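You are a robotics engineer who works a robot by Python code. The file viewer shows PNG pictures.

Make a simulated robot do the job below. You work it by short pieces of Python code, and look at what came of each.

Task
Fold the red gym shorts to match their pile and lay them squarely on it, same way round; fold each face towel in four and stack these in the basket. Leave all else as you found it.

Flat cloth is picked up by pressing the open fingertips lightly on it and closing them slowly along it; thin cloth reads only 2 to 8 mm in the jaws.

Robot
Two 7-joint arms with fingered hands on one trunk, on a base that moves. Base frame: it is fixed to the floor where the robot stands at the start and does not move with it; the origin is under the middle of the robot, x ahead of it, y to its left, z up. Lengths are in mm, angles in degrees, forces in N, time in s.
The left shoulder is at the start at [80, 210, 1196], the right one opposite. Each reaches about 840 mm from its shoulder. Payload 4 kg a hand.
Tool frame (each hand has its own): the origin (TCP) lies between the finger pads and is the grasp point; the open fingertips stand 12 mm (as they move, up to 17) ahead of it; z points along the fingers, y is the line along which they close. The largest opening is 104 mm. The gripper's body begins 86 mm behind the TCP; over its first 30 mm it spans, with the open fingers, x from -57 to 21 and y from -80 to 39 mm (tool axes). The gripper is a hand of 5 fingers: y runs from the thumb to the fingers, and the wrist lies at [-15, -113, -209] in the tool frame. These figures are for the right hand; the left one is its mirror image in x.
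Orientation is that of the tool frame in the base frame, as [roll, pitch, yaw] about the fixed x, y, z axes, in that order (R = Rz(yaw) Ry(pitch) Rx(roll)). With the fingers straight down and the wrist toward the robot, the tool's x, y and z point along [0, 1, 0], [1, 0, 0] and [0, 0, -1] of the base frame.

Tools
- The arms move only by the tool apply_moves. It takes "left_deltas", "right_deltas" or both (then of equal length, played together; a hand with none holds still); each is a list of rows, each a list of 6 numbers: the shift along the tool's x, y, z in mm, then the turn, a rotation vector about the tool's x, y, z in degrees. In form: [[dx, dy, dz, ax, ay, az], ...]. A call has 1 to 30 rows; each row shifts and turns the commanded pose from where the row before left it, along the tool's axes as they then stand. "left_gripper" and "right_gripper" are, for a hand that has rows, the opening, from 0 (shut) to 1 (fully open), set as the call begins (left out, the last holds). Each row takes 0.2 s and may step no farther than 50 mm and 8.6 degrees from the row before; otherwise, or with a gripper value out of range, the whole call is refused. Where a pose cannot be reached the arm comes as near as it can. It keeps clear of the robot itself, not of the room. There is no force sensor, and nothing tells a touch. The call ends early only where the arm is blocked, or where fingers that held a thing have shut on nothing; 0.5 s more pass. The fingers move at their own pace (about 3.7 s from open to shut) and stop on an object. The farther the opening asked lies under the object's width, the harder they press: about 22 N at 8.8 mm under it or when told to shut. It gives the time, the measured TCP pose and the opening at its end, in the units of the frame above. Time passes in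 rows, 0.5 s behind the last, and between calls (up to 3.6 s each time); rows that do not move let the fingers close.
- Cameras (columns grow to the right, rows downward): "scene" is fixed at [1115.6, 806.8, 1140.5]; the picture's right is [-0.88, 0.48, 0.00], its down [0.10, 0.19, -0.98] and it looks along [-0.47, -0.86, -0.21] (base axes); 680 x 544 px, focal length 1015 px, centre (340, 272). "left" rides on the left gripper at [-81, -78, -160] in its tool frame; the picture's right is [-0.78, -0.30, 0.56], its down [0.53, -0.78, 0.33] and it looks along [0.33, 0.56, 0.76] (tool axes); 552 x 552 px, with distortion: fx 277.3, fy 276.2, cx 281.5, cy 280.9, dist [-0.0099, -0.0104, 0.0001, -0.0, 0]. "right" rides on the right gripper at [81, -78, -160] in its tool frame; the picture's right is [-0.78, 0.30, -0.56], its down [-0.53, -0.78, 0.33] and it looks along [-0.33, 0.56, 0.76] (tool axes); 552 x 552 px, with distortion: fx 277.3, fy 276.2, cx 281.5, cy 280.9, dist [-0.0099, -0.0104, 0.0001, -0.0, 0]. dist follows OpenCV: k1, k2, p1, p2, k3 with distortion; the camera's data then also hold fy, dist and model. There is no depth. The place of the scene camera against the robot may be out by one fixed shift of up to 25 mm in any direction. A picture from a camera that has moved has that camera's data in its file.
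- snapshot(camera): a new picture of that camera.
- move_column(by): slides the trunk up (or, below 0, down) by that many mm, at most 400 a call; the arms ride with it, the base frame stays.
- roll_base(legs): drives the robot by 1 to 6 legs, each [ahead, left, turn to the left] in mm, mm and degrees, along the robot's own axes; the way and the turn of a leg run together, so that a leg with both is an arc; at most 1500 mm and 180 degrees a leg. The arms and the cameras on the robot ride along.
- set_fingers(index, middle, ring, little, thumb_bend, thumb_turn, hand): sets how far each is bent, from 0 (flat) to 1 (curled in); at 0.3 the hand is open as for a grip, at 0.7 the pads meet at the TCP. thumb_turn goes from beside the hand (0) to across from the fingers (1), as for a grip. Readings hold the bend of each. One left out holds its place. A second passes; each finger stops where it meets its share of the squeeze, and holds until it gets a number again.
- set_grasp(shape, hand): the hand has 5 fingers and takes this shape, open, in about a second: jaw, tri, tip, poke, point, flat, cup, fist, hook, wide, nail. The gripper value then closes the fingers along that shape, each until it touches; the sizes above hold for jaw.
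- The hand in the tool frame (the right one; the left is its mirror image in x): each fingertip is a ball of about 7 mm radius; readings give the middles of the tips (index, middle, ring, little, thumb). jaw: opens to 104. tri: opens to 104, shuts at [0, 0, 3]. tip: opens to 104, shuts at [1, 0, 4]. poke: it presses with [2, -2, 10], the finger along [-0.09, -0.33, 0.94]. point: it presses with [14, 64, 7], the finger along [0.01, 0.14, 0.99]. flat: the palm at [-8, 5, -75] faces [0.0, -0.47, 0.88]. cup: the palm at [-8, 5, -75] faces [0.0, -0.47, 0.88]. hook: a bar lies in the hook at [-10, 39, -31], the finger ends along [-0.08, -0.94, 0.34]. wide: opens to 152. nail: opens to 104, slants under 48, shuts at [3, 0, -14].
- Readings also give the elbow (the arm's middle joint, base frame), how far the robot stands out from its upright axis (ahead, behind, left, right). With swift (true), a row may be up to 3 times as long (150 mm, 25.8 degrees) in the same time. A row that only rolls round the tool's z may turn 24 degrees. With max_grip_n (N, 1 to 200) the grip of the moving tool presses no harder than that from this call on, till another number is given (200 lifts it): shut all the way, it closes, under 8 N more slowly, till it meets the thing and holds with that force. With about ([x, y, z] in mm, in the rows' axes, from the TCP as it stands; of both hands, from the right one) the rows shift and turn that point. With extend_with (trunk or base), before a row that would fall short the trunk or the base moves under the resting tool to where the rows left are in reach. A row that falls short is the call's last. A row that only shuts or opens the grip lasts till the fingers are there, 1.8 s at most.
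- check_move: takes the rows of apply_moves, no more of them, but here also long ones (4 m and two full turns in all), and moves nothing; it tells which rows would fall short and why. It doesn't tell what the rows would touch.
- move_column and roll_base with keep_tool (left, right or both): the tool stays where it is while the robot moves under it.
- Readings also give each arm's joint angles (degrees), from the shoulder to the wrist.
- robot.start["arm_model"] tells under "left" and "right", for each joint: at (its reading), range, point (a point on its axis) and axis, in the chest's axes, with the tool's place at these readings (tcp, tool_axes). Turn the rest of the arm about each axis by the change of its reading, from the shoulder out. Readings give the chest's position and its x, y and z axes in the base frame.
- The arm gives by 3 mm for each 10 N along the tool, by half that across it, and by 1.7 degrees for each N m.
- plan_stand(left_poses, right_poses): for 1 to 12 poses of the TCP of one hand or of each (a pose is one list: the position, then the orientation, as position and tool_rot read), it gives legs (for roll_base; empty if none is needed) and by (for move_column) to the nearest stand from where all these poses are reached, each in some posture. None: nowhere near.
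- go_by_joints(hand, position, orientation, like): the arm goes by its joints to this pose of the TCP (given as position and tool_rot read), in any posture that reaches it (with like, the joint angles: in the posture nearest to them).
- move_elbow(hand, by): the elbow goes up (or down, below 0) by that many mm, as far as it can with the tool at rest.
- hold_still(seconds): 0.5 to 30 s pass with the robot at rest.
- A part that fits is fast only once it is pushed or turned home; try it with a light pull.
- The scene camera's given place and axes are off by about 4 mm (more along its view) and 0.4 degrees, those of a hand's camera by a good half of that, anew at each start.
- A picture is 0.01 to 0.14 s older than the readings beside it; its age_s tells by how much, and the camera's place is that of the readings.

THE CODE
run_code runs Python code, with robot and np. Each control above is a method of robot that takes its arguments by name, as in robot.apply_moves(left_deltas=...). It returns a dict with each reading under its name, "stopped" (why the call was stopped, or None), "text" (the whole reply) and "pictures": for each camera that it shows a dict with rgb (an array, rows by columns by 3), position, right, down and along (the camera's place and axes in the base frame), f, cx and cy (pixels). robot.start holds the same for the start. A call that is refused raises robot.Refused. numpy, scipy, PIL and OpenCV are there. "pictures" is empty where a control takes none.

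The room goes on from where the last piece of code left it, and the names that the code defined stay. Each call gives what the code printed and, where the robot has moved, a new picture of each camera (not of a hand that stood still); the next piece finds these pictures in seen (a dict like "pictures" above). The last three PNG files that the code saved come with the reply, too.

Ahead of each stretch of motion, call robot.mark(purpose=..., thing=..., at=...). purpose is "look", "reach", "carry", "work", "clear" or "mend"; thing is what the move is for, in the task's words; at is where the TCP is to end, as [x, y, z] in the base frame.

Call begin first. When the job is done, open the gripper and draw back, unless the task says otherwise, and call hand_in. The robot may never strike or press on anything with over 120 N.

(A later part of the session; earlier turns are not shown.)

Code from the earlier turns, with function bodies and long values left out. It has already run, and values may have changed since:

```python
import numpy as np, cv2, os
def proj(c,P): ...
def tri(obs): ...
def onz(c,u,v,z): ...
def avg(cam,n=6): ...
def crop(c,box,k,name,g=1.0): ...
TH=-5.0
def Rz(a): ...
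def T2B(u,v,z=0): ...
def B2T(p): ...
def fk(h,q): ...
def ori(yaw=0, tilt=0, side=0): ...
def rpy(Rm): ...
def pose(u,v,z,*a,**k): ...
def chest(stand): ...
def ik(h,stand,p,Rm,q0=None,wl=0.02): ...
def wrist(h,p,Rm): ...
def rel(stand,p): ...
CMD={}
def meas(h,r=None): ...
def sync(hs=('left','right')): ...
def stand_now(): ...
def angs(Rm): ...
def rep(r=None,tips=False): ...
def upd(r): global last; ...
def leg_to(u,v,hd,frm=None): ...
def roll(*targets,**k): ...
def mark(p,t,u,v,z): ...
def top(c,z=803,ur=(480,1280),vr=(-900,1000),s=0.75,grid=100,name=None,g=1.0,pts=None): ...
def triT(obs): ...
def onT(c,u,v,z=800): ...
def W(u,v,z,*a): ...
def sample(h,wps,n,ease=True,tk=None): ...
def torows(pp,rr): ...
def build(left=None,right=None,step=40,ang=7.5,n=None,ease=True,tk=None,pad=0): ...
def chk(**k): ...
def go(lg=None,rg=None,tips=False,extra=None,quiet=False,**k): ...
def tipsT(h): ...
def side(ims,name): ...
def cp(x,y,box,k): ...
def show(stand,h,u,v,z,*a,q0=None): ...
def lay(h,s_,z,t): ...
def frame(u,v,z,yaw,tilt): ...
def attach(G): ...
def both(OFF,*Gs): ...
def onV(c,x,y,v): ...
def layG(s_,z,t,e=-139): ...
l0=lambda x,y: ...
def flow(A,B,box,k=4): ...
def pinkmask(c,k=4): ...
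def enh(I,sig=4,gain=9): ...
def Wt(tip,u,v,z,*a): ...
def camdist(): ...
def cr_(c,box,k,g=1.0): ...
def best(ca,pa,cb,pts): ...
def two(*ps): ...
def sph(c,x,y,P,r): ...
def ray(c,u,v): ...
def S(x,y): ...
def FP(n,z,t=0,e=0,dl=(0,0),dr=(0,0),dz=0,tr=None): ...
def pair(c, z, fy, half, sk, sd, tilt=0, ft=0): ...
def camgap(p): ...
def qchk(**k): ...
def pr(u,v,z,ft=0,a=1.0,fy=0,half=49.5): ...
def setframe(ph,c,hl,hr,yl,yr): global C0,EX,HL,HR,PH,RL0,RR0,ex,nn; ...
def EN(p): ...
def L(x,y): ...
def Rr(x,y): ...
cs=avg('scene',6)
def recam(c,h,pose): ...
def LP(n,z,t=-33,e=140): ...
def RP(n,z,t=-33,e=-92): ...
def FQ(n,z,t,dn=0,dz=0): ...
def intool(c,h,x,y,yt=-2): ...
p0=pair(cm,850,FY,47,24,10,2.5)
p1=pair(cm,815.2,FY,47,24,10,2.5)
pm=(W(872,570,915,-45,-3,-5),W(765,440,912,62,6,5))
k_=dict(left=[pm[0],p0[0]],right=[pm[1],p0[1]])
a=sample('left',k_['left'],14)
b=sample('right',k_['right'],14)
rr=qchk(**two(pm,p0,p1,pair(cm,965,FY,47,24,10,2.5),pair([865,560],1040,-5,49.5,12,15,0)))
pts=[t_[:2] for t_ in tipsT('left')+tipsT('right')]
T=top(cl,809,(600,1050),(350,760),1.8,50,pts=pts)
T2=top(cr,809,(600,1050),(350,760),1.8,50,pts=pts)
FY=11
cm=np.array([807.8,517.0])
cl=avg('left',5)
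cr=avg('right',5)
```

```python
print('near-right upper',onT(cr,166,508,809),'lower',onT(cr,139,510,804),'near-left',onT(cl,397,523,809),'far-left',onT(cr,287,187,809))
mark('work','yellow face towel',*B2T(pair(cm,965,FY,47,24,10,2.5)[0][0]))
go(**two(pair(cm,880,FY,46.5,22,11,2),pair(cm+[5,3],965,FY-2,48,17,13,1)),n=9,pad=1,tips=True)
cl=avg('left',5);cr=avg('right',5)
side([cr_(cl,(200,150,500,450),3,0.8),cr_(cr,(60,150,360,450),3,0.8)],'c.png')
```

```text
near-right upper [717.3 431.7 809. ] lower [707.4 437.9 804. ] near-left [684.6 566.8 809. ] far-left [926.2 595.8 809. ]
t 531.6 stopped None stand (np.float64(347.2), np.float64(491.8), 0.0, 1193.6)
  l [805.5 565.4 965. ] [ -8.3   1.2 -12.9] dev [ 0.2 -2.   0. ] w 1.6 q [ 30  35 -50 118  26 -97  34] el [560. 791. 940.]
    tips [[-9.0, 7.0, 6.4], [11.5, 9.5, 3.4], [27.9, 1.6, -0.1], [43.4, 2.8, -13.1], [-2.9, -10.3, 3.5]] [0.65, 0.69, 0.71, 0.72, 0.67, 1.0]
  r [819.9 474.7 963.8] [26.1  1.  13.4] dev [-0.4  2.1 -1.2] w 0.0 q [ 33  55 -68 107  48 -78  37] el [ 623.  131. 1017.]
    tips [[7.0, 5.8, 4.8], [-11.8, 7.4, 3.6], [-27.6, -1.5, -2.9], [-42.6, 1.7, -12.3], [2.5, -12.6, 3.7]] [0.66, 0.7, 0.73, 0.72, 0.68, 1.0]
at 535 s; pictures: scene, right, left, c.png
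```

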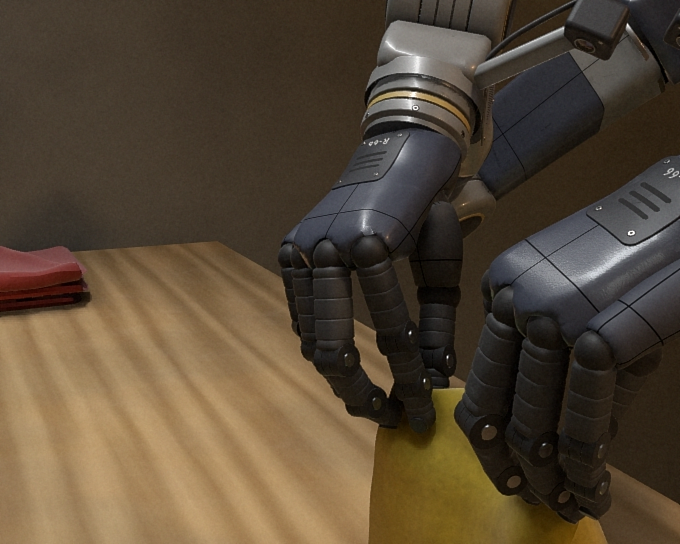

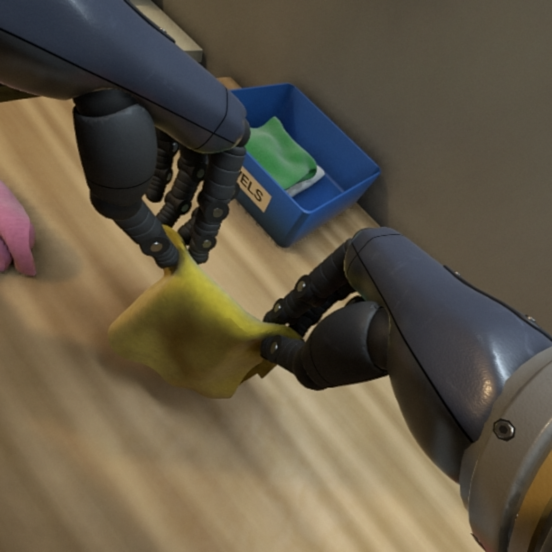

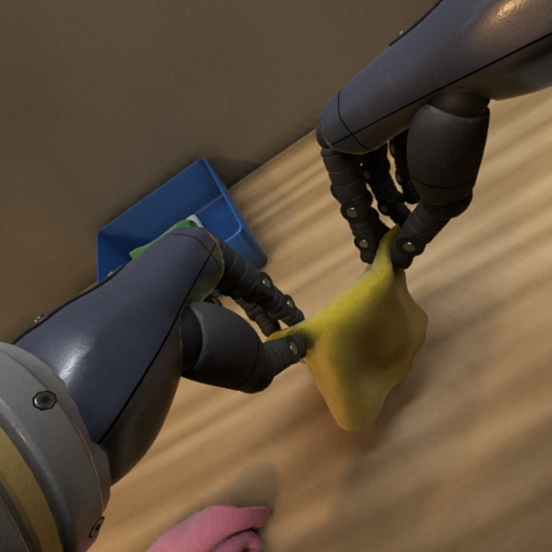

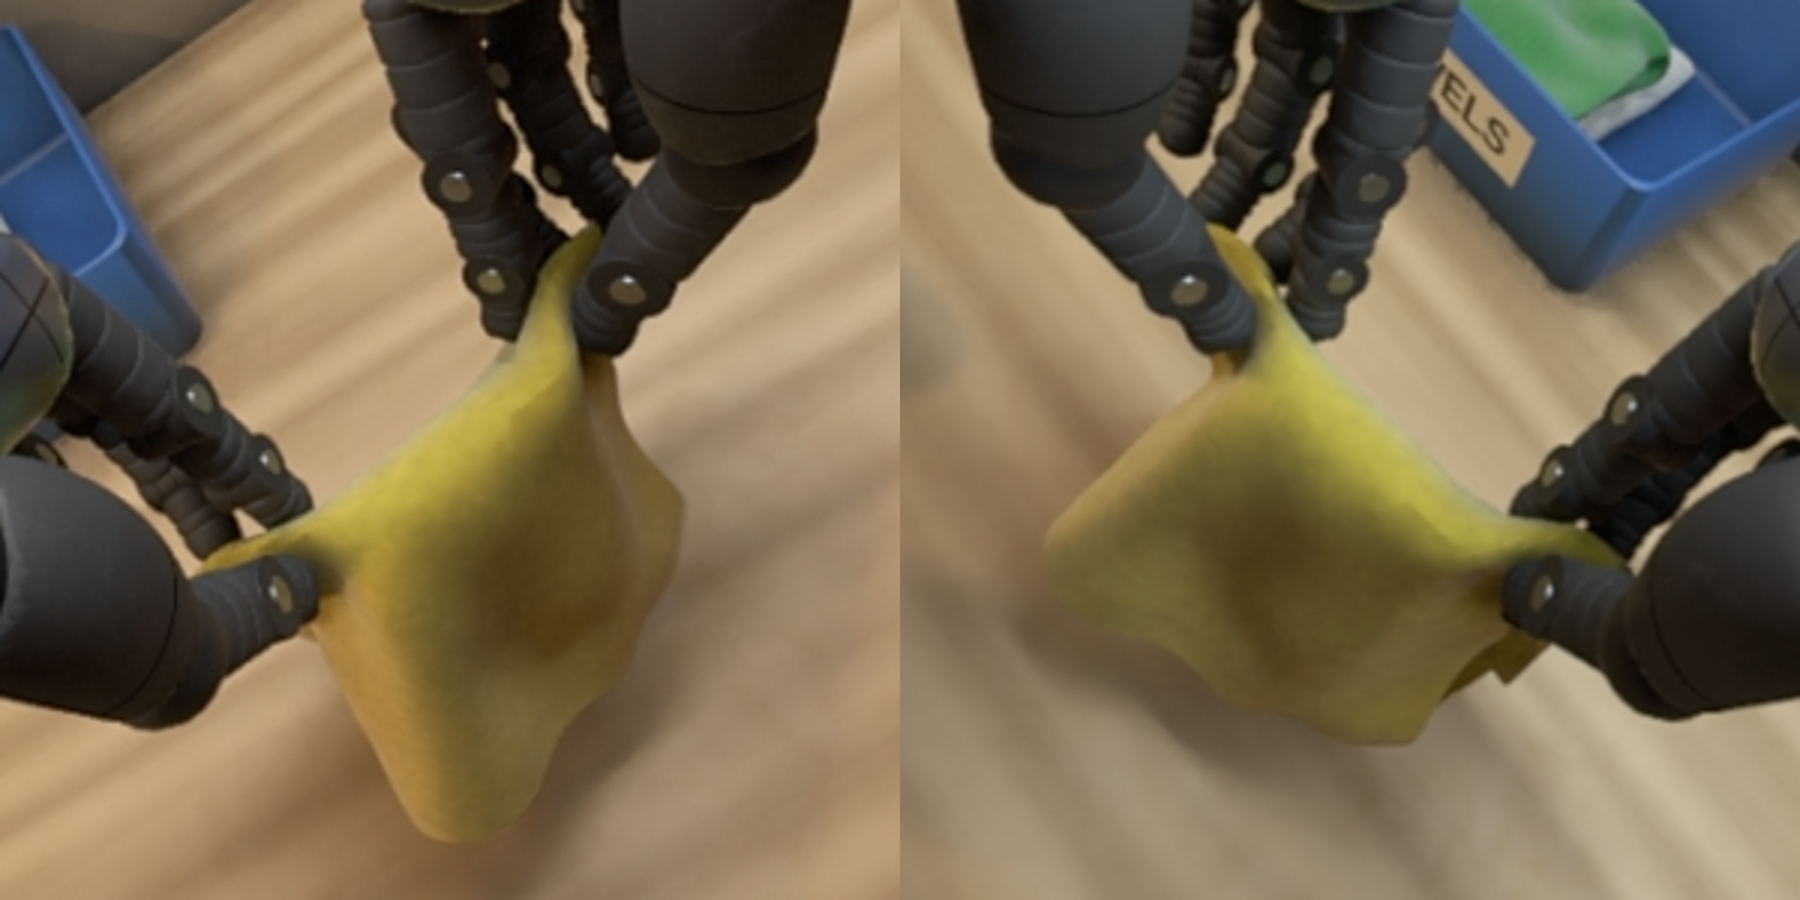

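```python
p2=pair([858,535],1072,-2,49.5,12,15,0)
rr=qchk(**two(p2));print(rr['text'][:40],camgap(p2))
print(proj(cs,T2B(858,535,940)),proj(cs,T2B(858,585,940)))
if 'every row' in rr['text']:
    mark('carry','yellow face towel',1151,703,871)
    go(**two(p2),n=7,pad=2,tips=True)
    cs=avg('scene',4);cl=avg('left',5);cr=avg('right',5)
    side([cr_(cl,(200,150,500,450),3,0.8),cr_(cr,(60,150,360,450),3,0.8)],'c.png')
```

```text
every row is in reach
left fingertips at 59.0
[388.8811051  523.84377504] [445.56520687 577.01831099]
t 536.9 stopped None stand (np.float64(347.2), np.float64(491.8), 0.0, 1193.7)
  l [ 859.1  582.4 1071.1] [-14.    0.3 -15.2] dev [-0.6 -2.1 -0.9] w 1.6 q [  24   59  -35  103   47 -103   31] el [ 651.  810. 1024.]
    tips [[-9.0, 7.0, 6.4], [11.5, 9.5, 3.4], [27.9, 1.6, -0.1], [43.4, 2.8, -13.1], [-2.9, -10.3, 3.5]] [0.65, 0.69, 0.71, 0.72, 0.67, 1.0]
  r [ 856.7  488.4 1071. ] [10.1  0.2 15.1] dev [ 0.4  2.9 -1. ] w 0.0 q [ 20  72 -56 100  51 -93  56] el [ 689.  167. 1092.]
    tips [[7.9, 5.0, 5.0], [-12.0, 8.8, 2.9], [-27.6, -1.5, -2.9], [-42.6, 1.7, -12.3], [0.5, -11.8, 2.9]] [0.66, 0.7, 0.73, 0.72, 0.68, 1.0]
at 537 s; pictures: scene, right, left, c.png
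```

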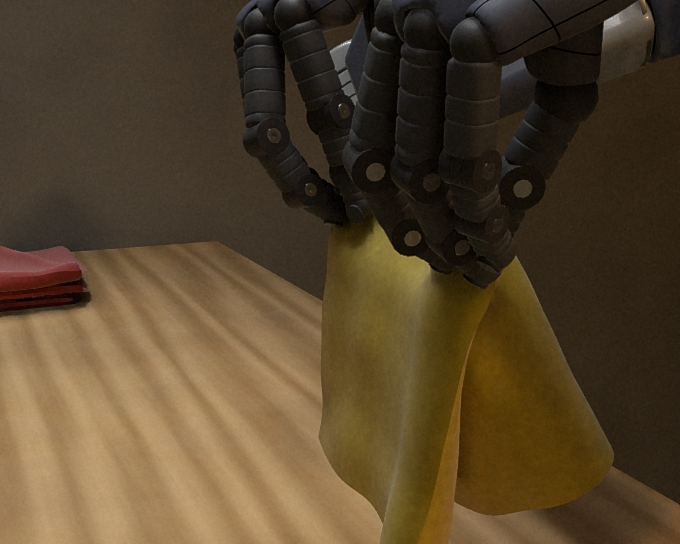

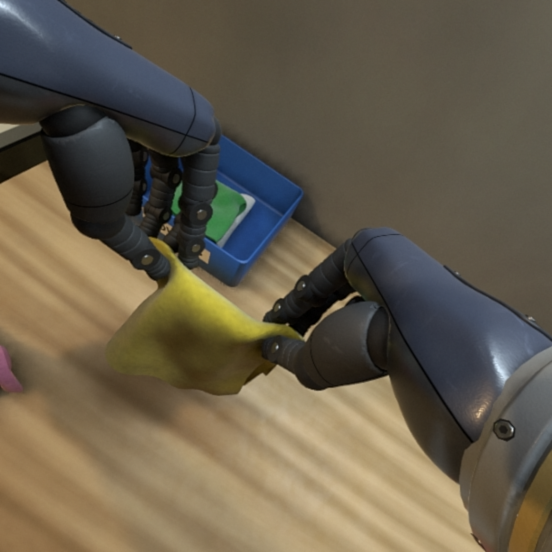

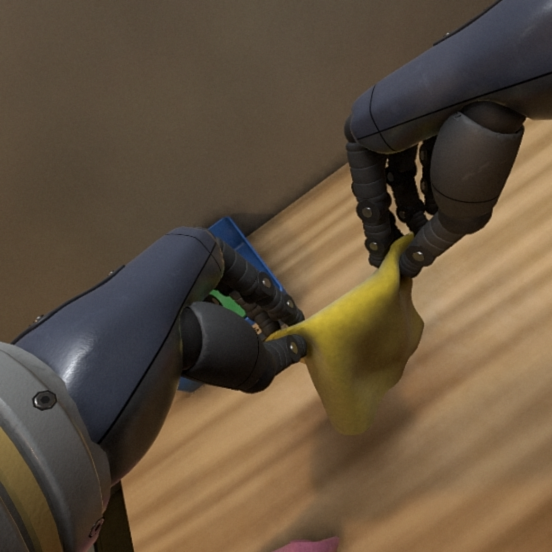

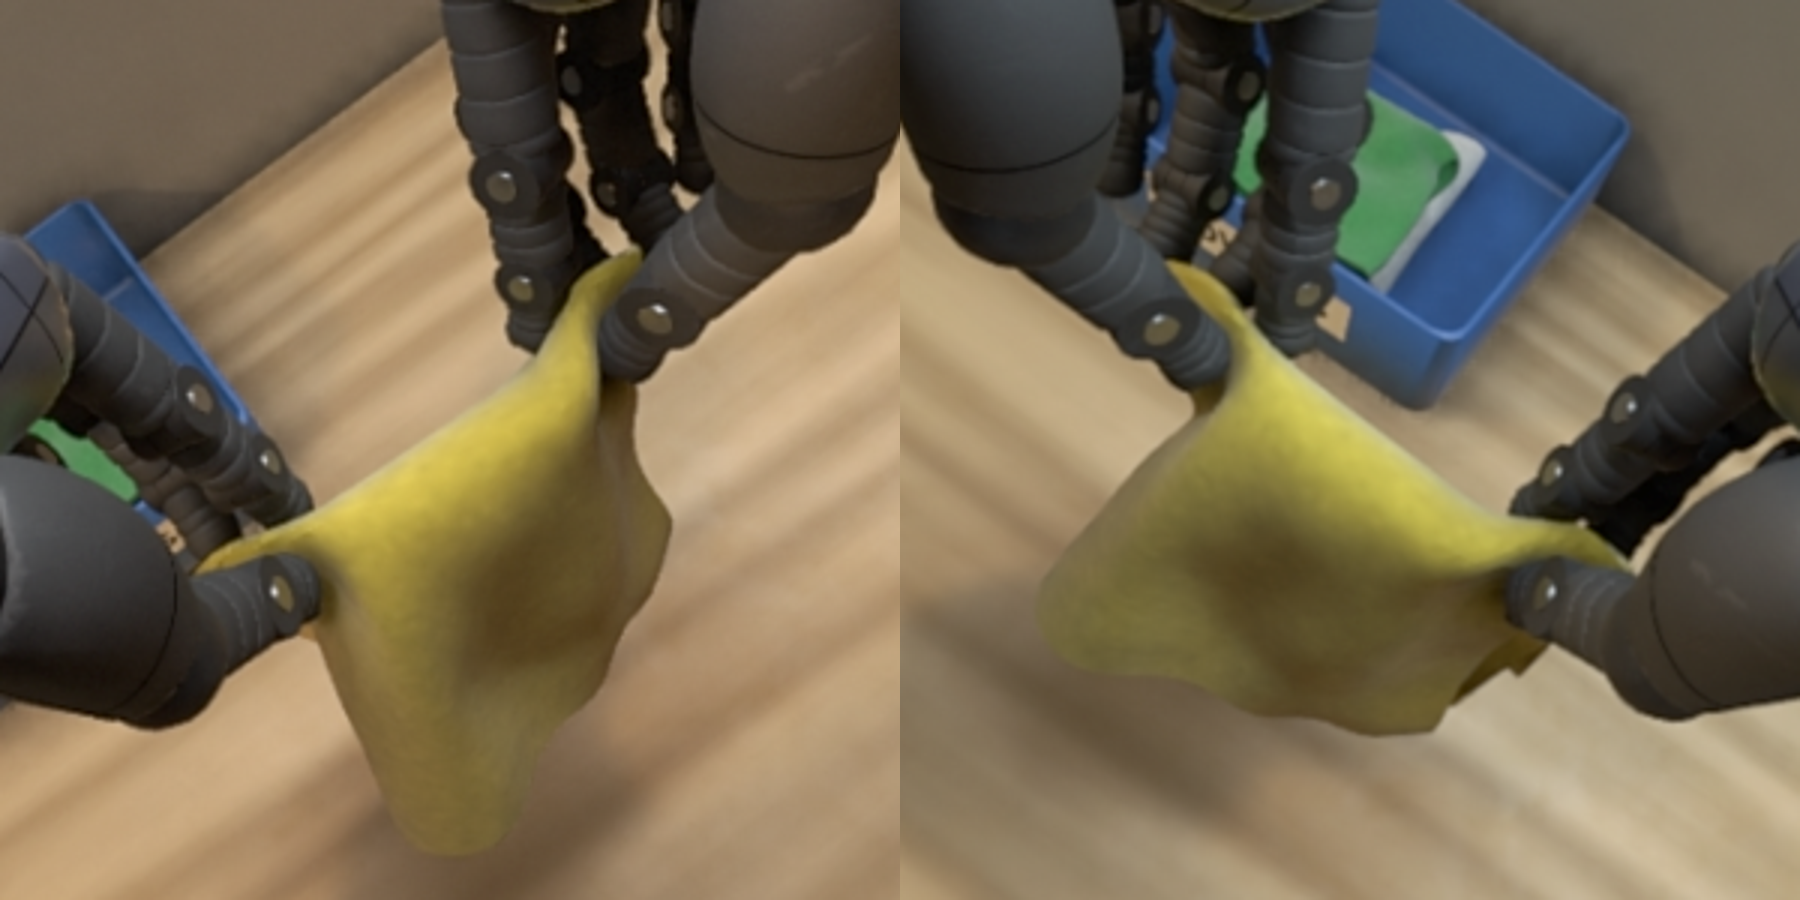

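```python
print('flare',triT([(cl,352,433),(cr,107,355),(cs,613,463)]))
print('flare2',triT([(cl,352,433),(cr,107,355)]))
print('near right',triT([(cl,423,325),(cr,238,394)]))
p,e_=best(cr,(266,374),cs,[(322,330),(318,437),(340,480),(383,515)]);print('far right',p,e_)
cr_(cs,(280,200,680,544),3,0.7).save('c.png')
```

```text
flare (array([792.6, 592.9, 979.5]), [0.1, 4.9, 5.0])
flare2 (array([795.6, 593.9, 966.5]), [2.0, 2.0])
near right (array([832.8, 475.5, 950. ]), [1.1, 1.1])
far right [861.2 463.1 966.3] 0.0
at 537 s; pictures: c.png
```

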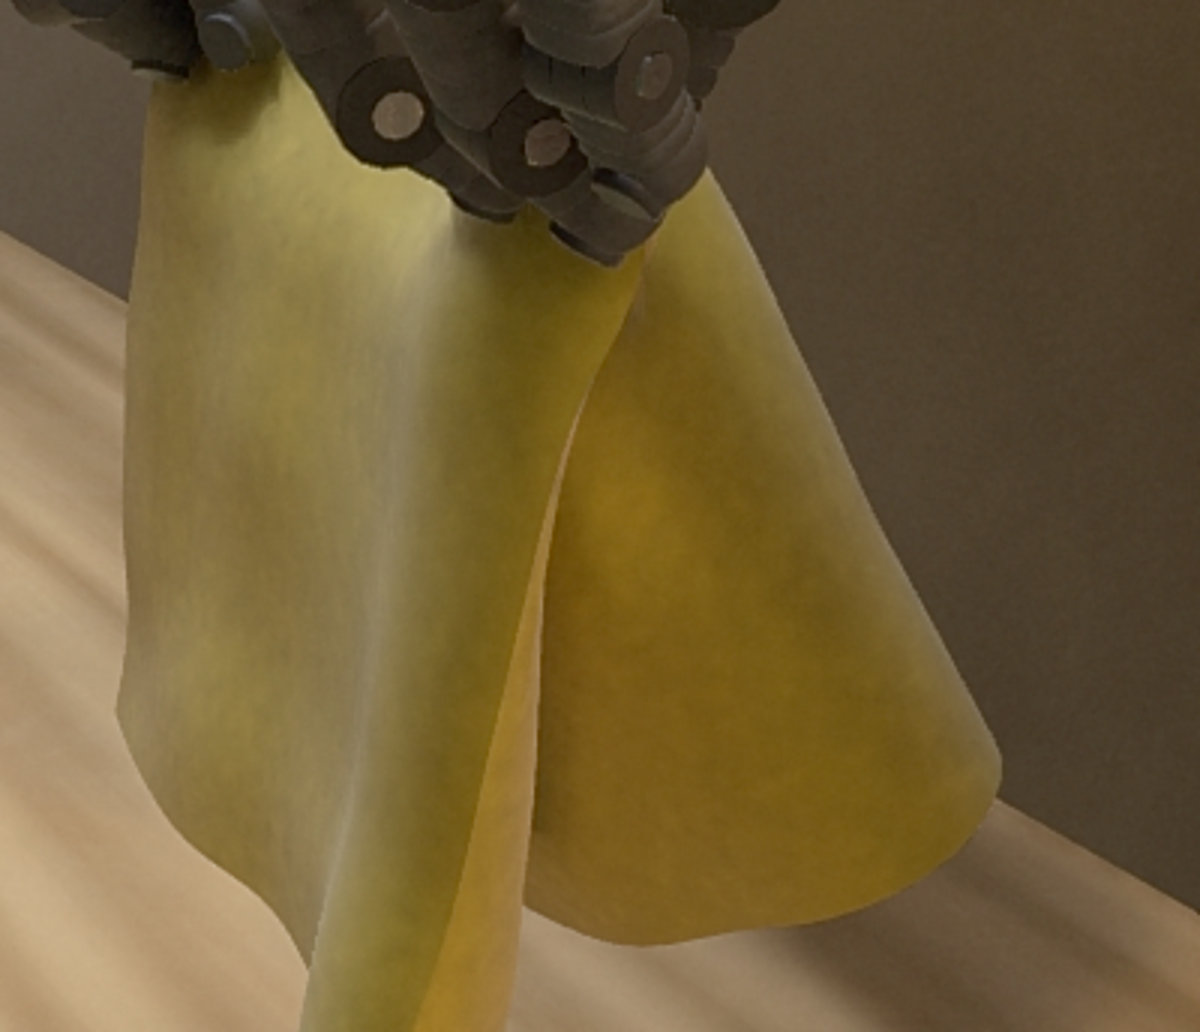

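```python
cr=avg('right',12);cl=avg('left',12)
side([cr_(cr,(200,310,310,420),8,0.55),cr_(cl,(350,240,460,400),6,0.6)],'c.png')
def onU(c,x,y,u):
    o,d=ray(c,x,y);o=B2T(o);d=Rz(TH).T@d;return (o+d*(u-o[0])/d[0]).round()
for xy in [(612,465),(560,505),(495,515),(453,502)]:
    print(xy,[onU(cs,*xy,u) for u in (800,825,850)])
```

```text
(612, 465) [array([800., 609., 986.]), array([ 825.,  639., 1002.]), array([ 850.,  670., 1018.])]
(560, 505) [array([800., 578., 956.]), array([825., 612., 976.]), array([850., 645., 995.])]
(495, 515) [array([800., 529., 930.]), array([825., 568., 952.]), array([850., 606., 974.])]
(453, 502) [array([800., 491., 920.]), array([825., 533., 943.]), array([850., 576., 966.])]
at 537 s; pictures: c.png
```

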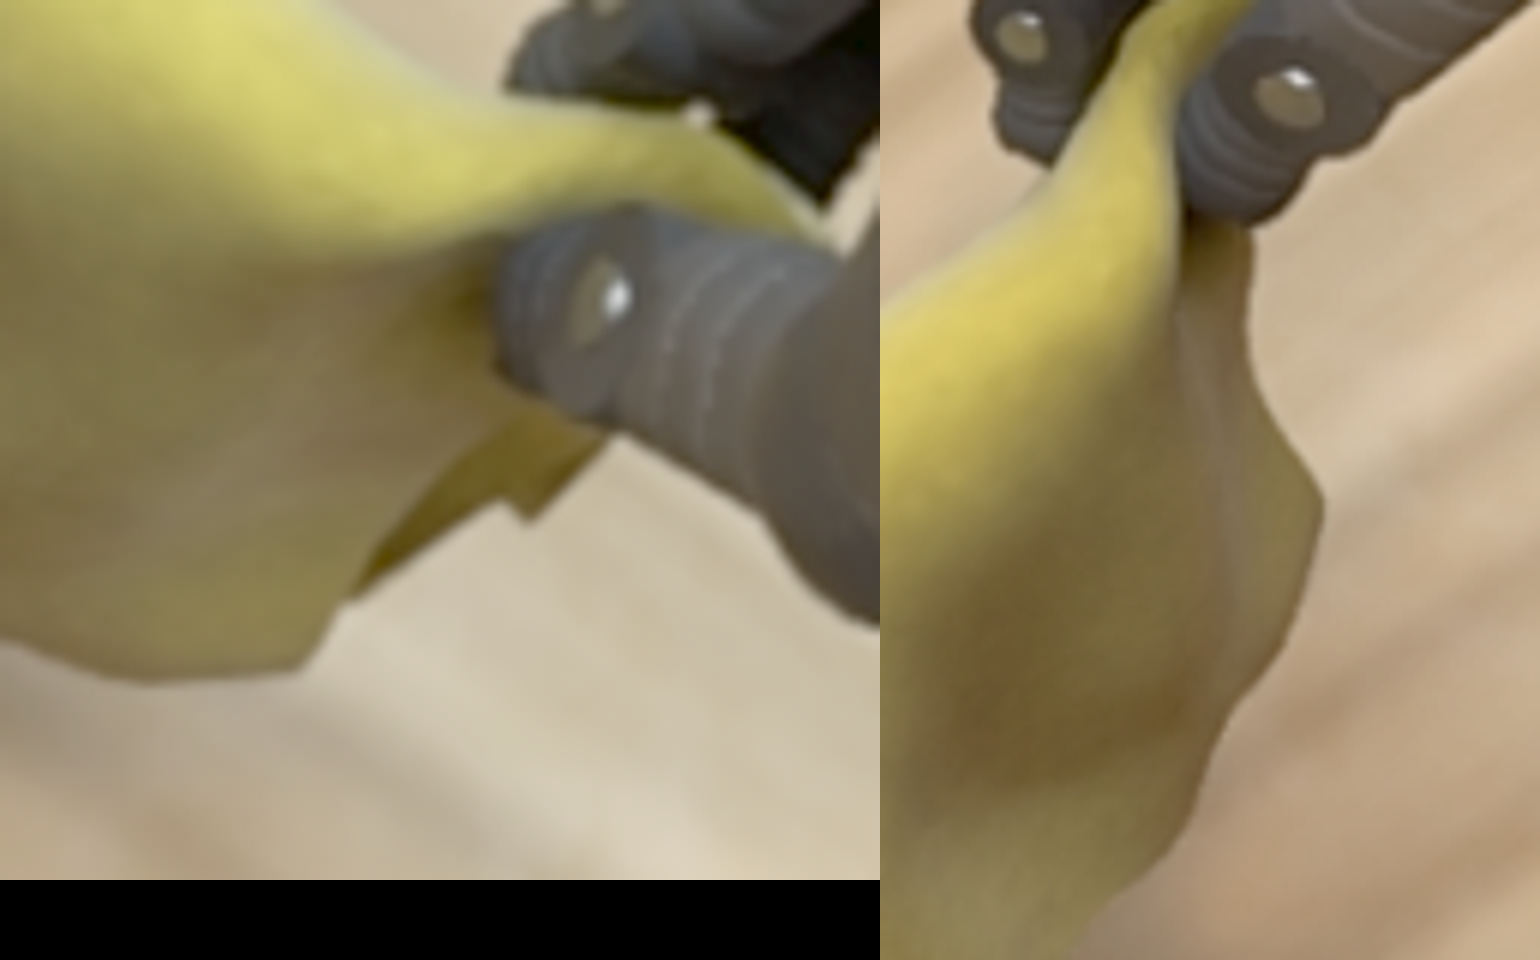

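```python
roll((490,590,5))
print([B2T(CMD[h][0]) for h in ('left','right')],np.linalg.norm(CMD['left'][0]-CMD['right'][0]))
ps=[pr(1090,702,1058,0,0.6,half=48.5),pr(1086,702,1003,half=48.5),pr(1042,702,971,half=48.5),pr(1038,702,956,-1,half=48.5)]
ps2=[pr(1085,702,941,-6,half=48),pr(1123,702,908,-10,half=48),pr(1150,702,880,-12,half=48)]
rr=qchk(**two(*ps,*ps2));print(rr['text'][:200],[camgap(p) for p in ps+ps2])
```

```text
t 539.2 stopped None stand (np.float64(492.2), np.float64(585.2), 5.1, 1193.7)
  l [ 992.1  724.1 1071.5] [ -9.2  -0.1 -15.2] dev [0. 0. 0.] w 1.6 q [  24   59  -35  103   47 -104   31] el [ 766.  933. 1025.]
  r [ 997.4  630.4 1071. ] [15.   0.2 15.1] dev [0. 0. 0.] w 0.0 q [ 20  72 -56 100  50 -93  56] el [ 859.  295. 1092.]
[array([ 992.1,  724.1, 1071.5]), array([ 997.4,  630.4, 1071. ])] 93.84615069356863
every row is in reach
left fingertips at the last pose, as now bent (base frame): [[1212.0, 635.0, 875.0], [1224.0, 652.0, 874.0], [1224.0, 671.0, 877.0], [1235.0, 684.0, 888.0], [1200.0, 649.0, 880.0 [np.float64(62.0), np.float64(70.0), np.float64(70.0), np.float64(70.0), np.float64(69.0), np.float64(69.0), np.float64(69.0)]
at 540 s; pictures: scene, right, left
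```

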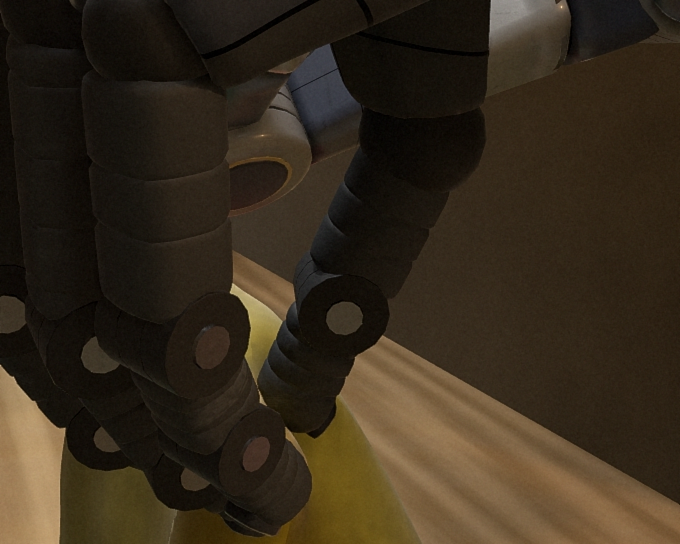

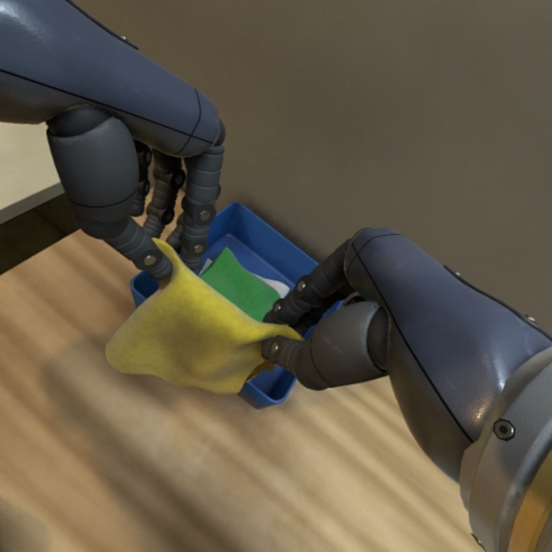

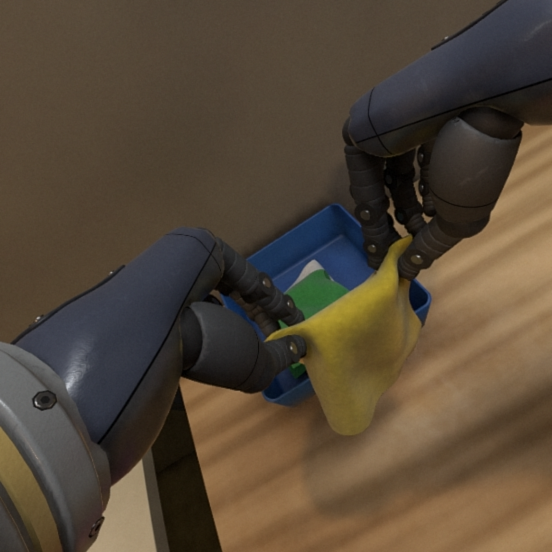

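```python
print('rim',onT(cr if False else seen['right'],258,406,890),onT(seen['right'],238,204,890),onT(seen['left'],336,205,890),onT(seen['left'],430,294,890))
go(**two(*ps),n=14,pad=1)
cl=avg('left',5);cr=avg('right',5)
side([cr_(cl,(200,150,500,450),3,0.7),cr_(cr,(60,150,360,450),3,0.7)],'c.png')
```

```text
rim [991.8 582.2 890. ] [1229.8  797.9  890. ] [1223.4  567.9  890. ] [1012.7  563.9  890. ]
t 546.0 stopped None stand (np.float64(492.2), np.float64(585.2), 5.1, 1194.1)
  l [1037.9  747.2  956.4] [-22.1  -0.8  -2.6] dev [-0.1 -3.3  0.4] w 1.6 q [ 27  50 -46  92  40 -87   5] el [732. 931. 989.]
  r [1037.1  655.5  955.1] [12.4 -0.8 24.4] dev [-0.9  2.  -0.9] w 0.0 q [ 22  54 -62  91  40 -72  52] el [ 813.  298. 1012.]
at 546 s; pictures: scene, right, left, c.png
```

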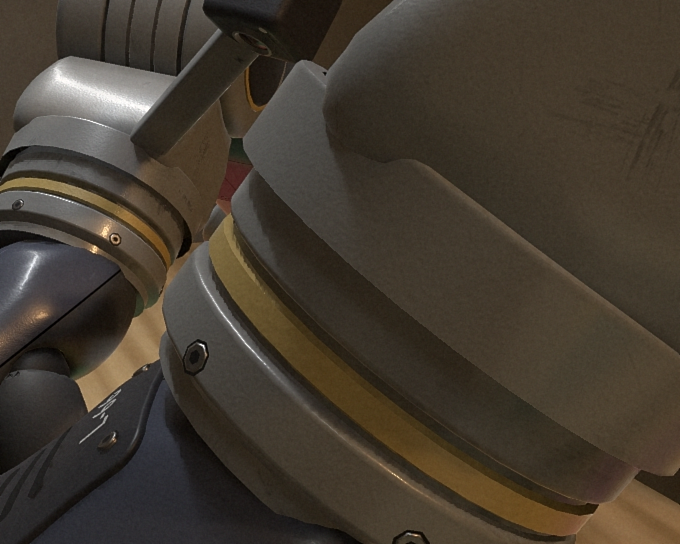

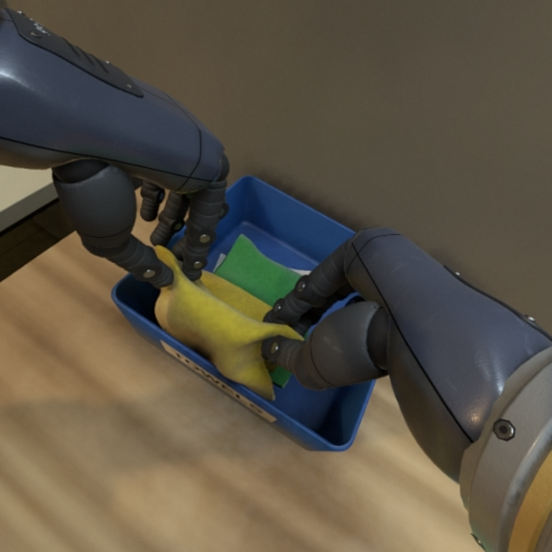

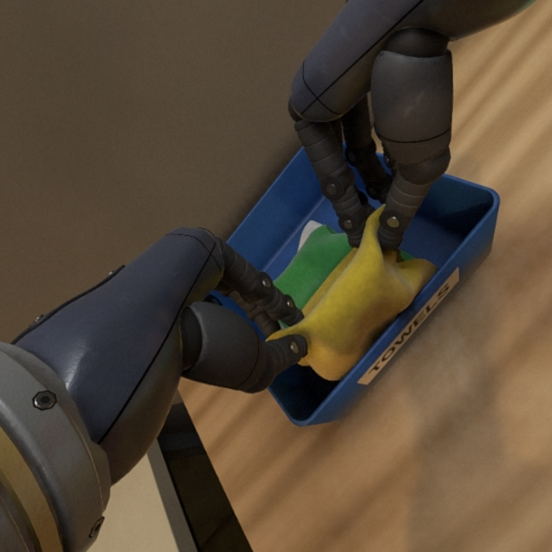

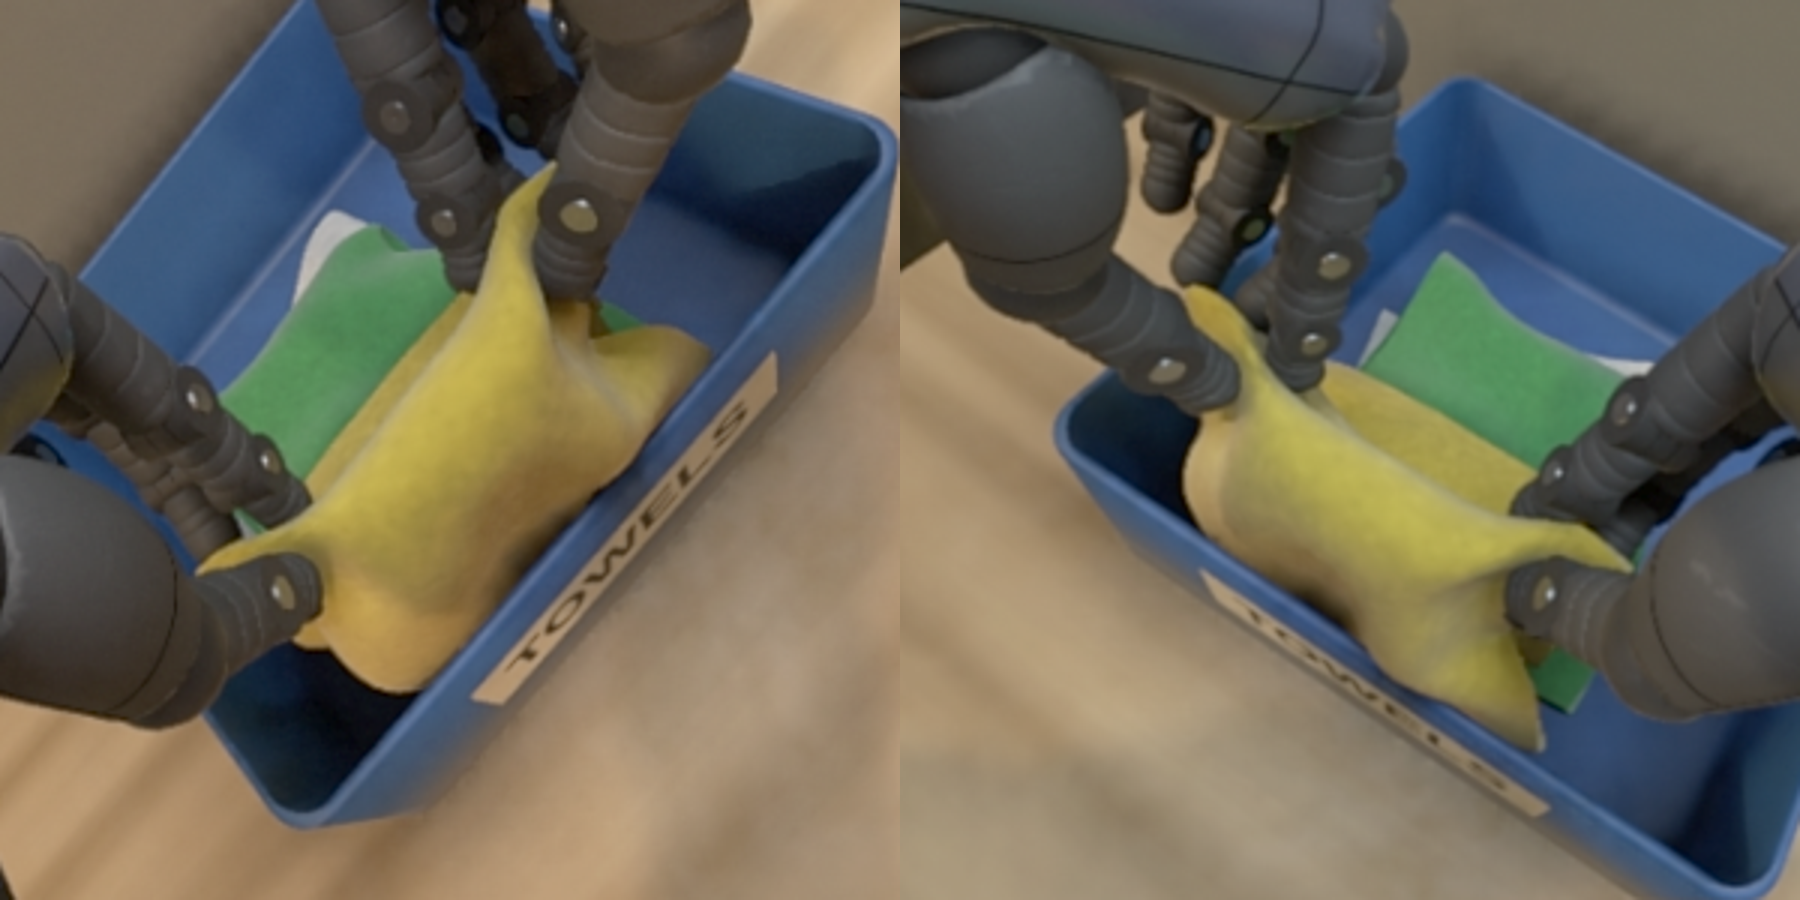

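```python
Ls=[cp(x,y,(200,150),3) for x,y in [(465,295),(420,345),(360,415),(305,480)]]
Rs=[cp(x-900,y,(60,150),3) for x,y in [(1330,365),(1400,392),(1470,430),(1535,468)]]
for z in (835,850,865,880):
    print(z,[onT(cl,*p,z).round() for p in Ls]);print('   ',[onT(cr,*p,z).round() for p in Rs])
print('near right corner',triT([(cl,*cp(712,350,(200,150),3)),(cr,*cp(1542-900,748,(60,150),3))]))
print('green far right',triT([(cl,*cp(372,227,(200,150),3))]) if False else '')
side([top(cl,845,(980,1250),(550,830),3,50),top(cr,845,(980,1250),(550,830),3,50)],'c.png')
```

```text
835 [array([1110.,  648.,  835.]), array([1111.,  674.,  835.]), array([1112.,  710.,  835.]), array([1113.,  744.,  835.])]
    [array([1104.,  778.,  835.]), array([1110.,  748.,  835.]), array([1112.,  714.,  835.]), array([1112.,  684.,  835.])]
850 [array([1101.,  651.,  850.]), array([1102.,  675.,  850.]), array([1103.,  710.,  850.]), array([1103.,  742.,  850.])]
    [array([1096.,  771.,  850.]), array([1102.,  742.,  850.]), array([1104.,  711.,  850.]), array([1105.,  682.,  850.])]
865 [array([1092.,  654.,  865.]), array([1093.,  677.,  865.]), array([1094.,  710.,  865.]), array([1094.,  740.,  865.])]
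    [array([1089.,  765.,  865.]), array([1095.,  737.,  865.]), array([1097.,  708.,  865.]), array([1097.,  680.,  865.])]
880 [array([1083.,  657.,  880.]), array([1084.,  679.,  880.]), array([1085.,  710.,  880.]), array([1085.,  738.,  880.])]
    [array([1082.,  758.,  880.]), array([1088.,  732.,  880.]), array([1089.,  704.,  880.]), array([1090.,  678.,  880.])]
near right corner (array([1018.1,  628.4,  859.7]), [0.5, 0.5])
green far right
at 546 s; pictures: c.png
```

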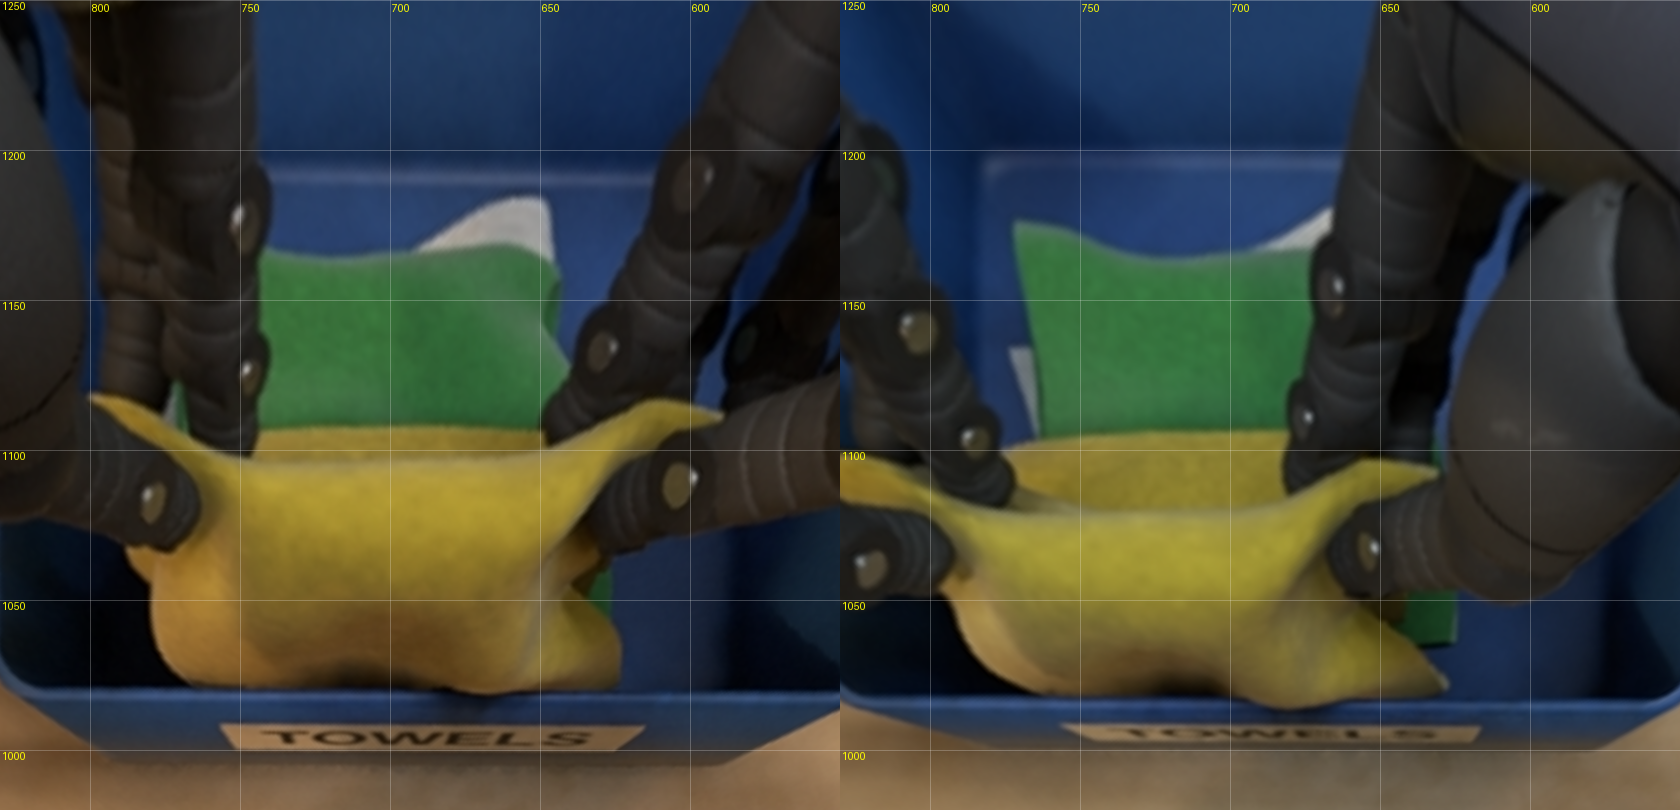

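```python
for xy in [(318,437),(340,478),(368,500),(383,522),(400,543),(450,543)]:
    print(xy,[onU(cs,*xy,u) for u in (850,865,880,895)])
cr=avg('right',12);cl=avg('left',12)
side([cr_(cl,(270,220,450,400),5,0.6),cr_(cr,(140,230,320,410),5,0.6)],'c.png')
```

```text
(318, 437) [array([850., 435., 943.]), array([865., 471., 958.]), array([880., 508., 974.]), array([895., 545., 989.])]
(340, 478) [array([850., 464., 931.]), array([865., 498., 948.]), array([880., 532., 964.]), array([895., 567., 981.])]
(368, 500) [array([850., 497., 933.]), array([865., 529., 950.]), array([880., 560., 966.]), array([895., 592., 982.])]
(383, 522) [array([850., 513., 929.]), array([865., 544., 946.]), array([880., 574., 963.]), array([895., 605., 979.])]
(400, 543) [array([850., 530., 927.]), array([865., 560., 944.]), array([880., 589., 961.]), array([895., 618., 977.])]
(450, 543) [array([850., 574., 948.]), array([865., 600., 963.]), array([880., 626., 978.]), array([895., 651., 993.])]
at 546 s; pictures: c.png
```

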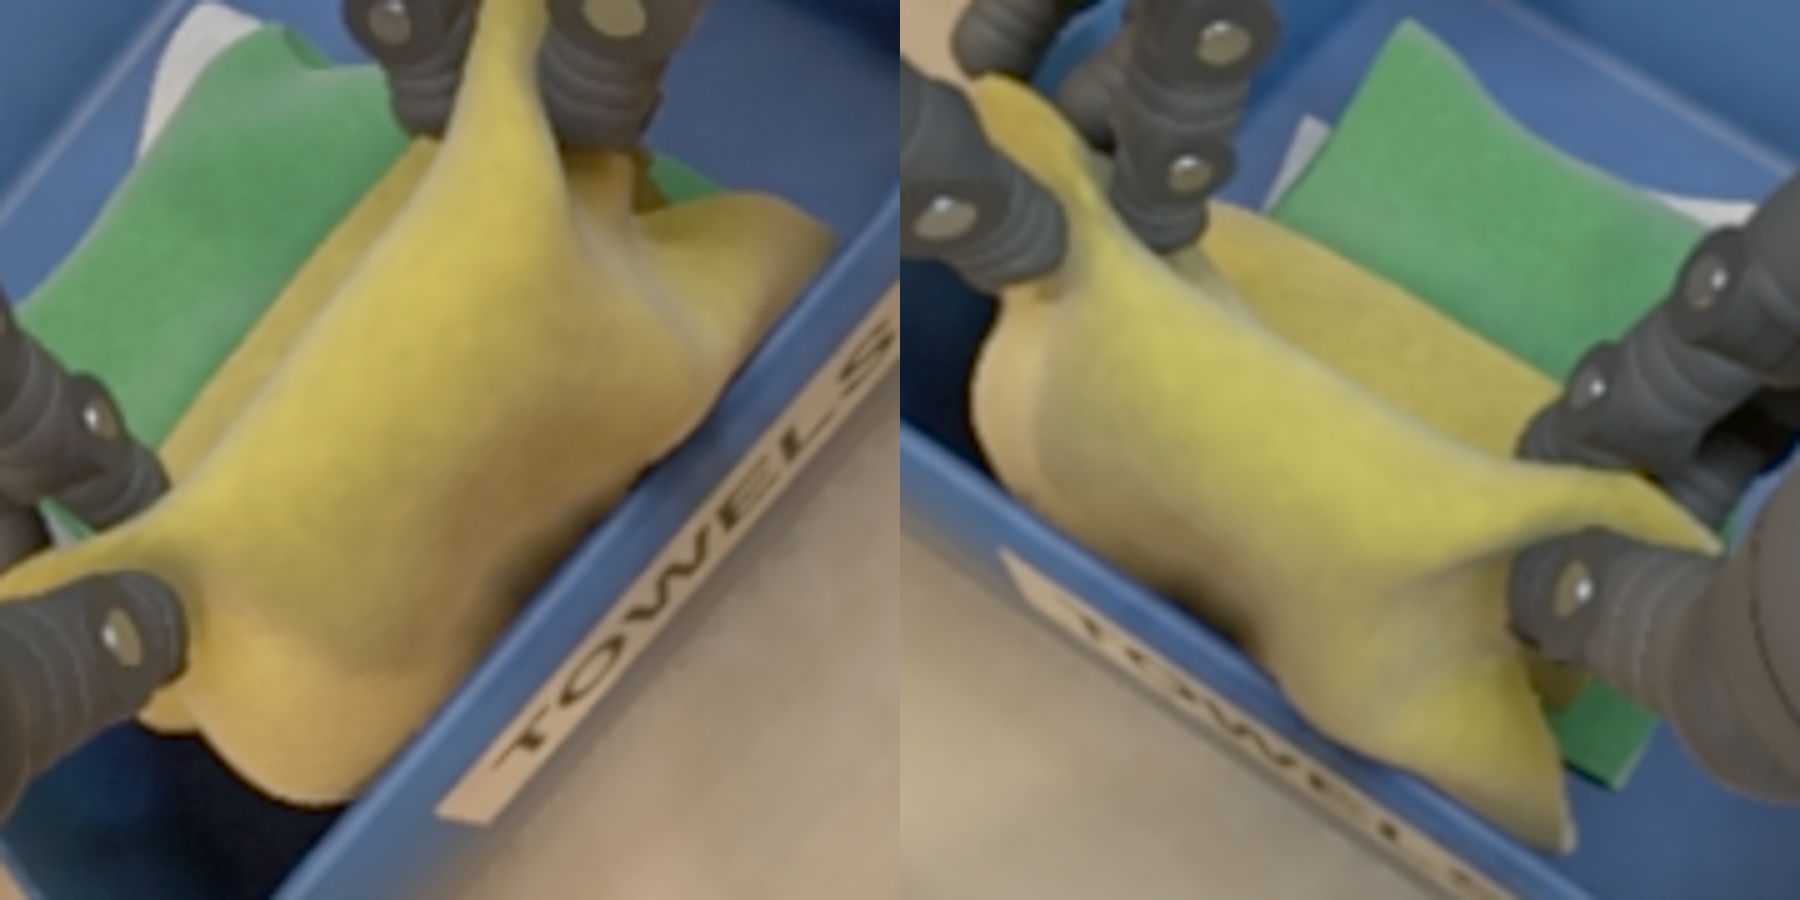

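```python
clp=recam(cl,'left',(T2B(992.1,724.1,1071.5),ori(-9.2,-0.1,-15.2)));crp=recam(cr,'right',(T2B(997.4,630.4,1071),ori(15,0.2,15.1)))
print('far left',triT([(crp,226,248),(cr,241.5,233.6)]))
print('far right',triT([(clp,322,270),(cl,324.5,224.5)]))
print('white',triT([(clp,312,260),(cl,311,220)]))
cr2=recam(cr,'right',(T2B(819.9,474.7,963.8),ori(26.1,1,13.4)))
print('far left 2',triT([(cr2,276,117),(cr,241.5,233.6),(crp,226,248)]))
print('near right',triT([(cr2,284,189),(cr,282.5,387)]),[onT(cr,282.5,387,z).round() for z in (825,835,845)])
```

```text
far left (array([1153.4,  757.8,  875.7]), [0.2, 0.2])
far right (array([1145. ,  650. ,  864.6]), [1.5, 1.5])
white (array([1190.7,  648.6,  837. ]), [2.7, 2.7])
far left 2 (array([1162.1,  762.5,  863.1]), [0.3, 0.8, 0.8])
near right (array([1032.3,  624.3,  868.8]), [3.9, 3.9]) [array([1041.,  624.,  825.]), array([1039.,  625.,  835.]), array([1036.,  626.,  845.])]
at 546 s; pictures: none, as the robot has not moved
```

```python
psb=[pr(1036,702,1005,0,0.9,half=48),pr(1010,702,1046,0,0.6,half=48),pr(972,702,1040,0,0.5,half=48),pr(966,702,1010,0,0.6,half=48)]
psf=[pr(1000,702,997,-2,0.8,half=48),pr(1055,702,985,-5,1,half=48),pr(1110,702,953,-9,half=48),pr(1145,702,915,-12,half=48),pr(1156,702,893,-13,half=48)]
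rr=qchk(**two(*psb));print(rr['text'][:30]);r2_=qchk(**two(*psb,*psf));print(r2_['text'][:30],[camgap(p) for p in psb+psf])
if 'every row' in rr['text']:
    mark('mend','yellow face towel',966,750,1010)
    go(**two(*psb),n=12,pad=2)
    cl=avg('left',5);cr=avg('right',5)
    side([cr_(cl,(200,150,500,450),3,0.7),cr_(cr,(60,150,360,450),3,0.7)],'c.png')
```

```text
every row is in reach
left fin
every row is in reach
left fin [np.float64(66.0), np.float64(61.0), np.float64(60.0), np.float64(61.0), np.float64(65.0), np.float64(69.0), np.float64(69.0), np.float64(69.0), np.float64(69.0)]
t 549.0 stopped None stand (np.float64(492.2), np.float64(585.2), 5.1, 1194.2)
  l [ 965.9  747.9 1009.8] [-17.9  -0.   -7.4] dev [-0.1 -2.1 -0.2] w 0.0 q [  31   48  -41  109   44 -101   16] el [719. 939. 983.]
  r [ 965.4  655.7 1009.3] [12.3  0.1 20.3] dev [-0.6  1.7 -0.7] w 0.0 q [ 20  60 -62 107  39 -88  64] el [ 830.  300. 1034.]
at 550 s; pictures: scene, right, left, c.png
```

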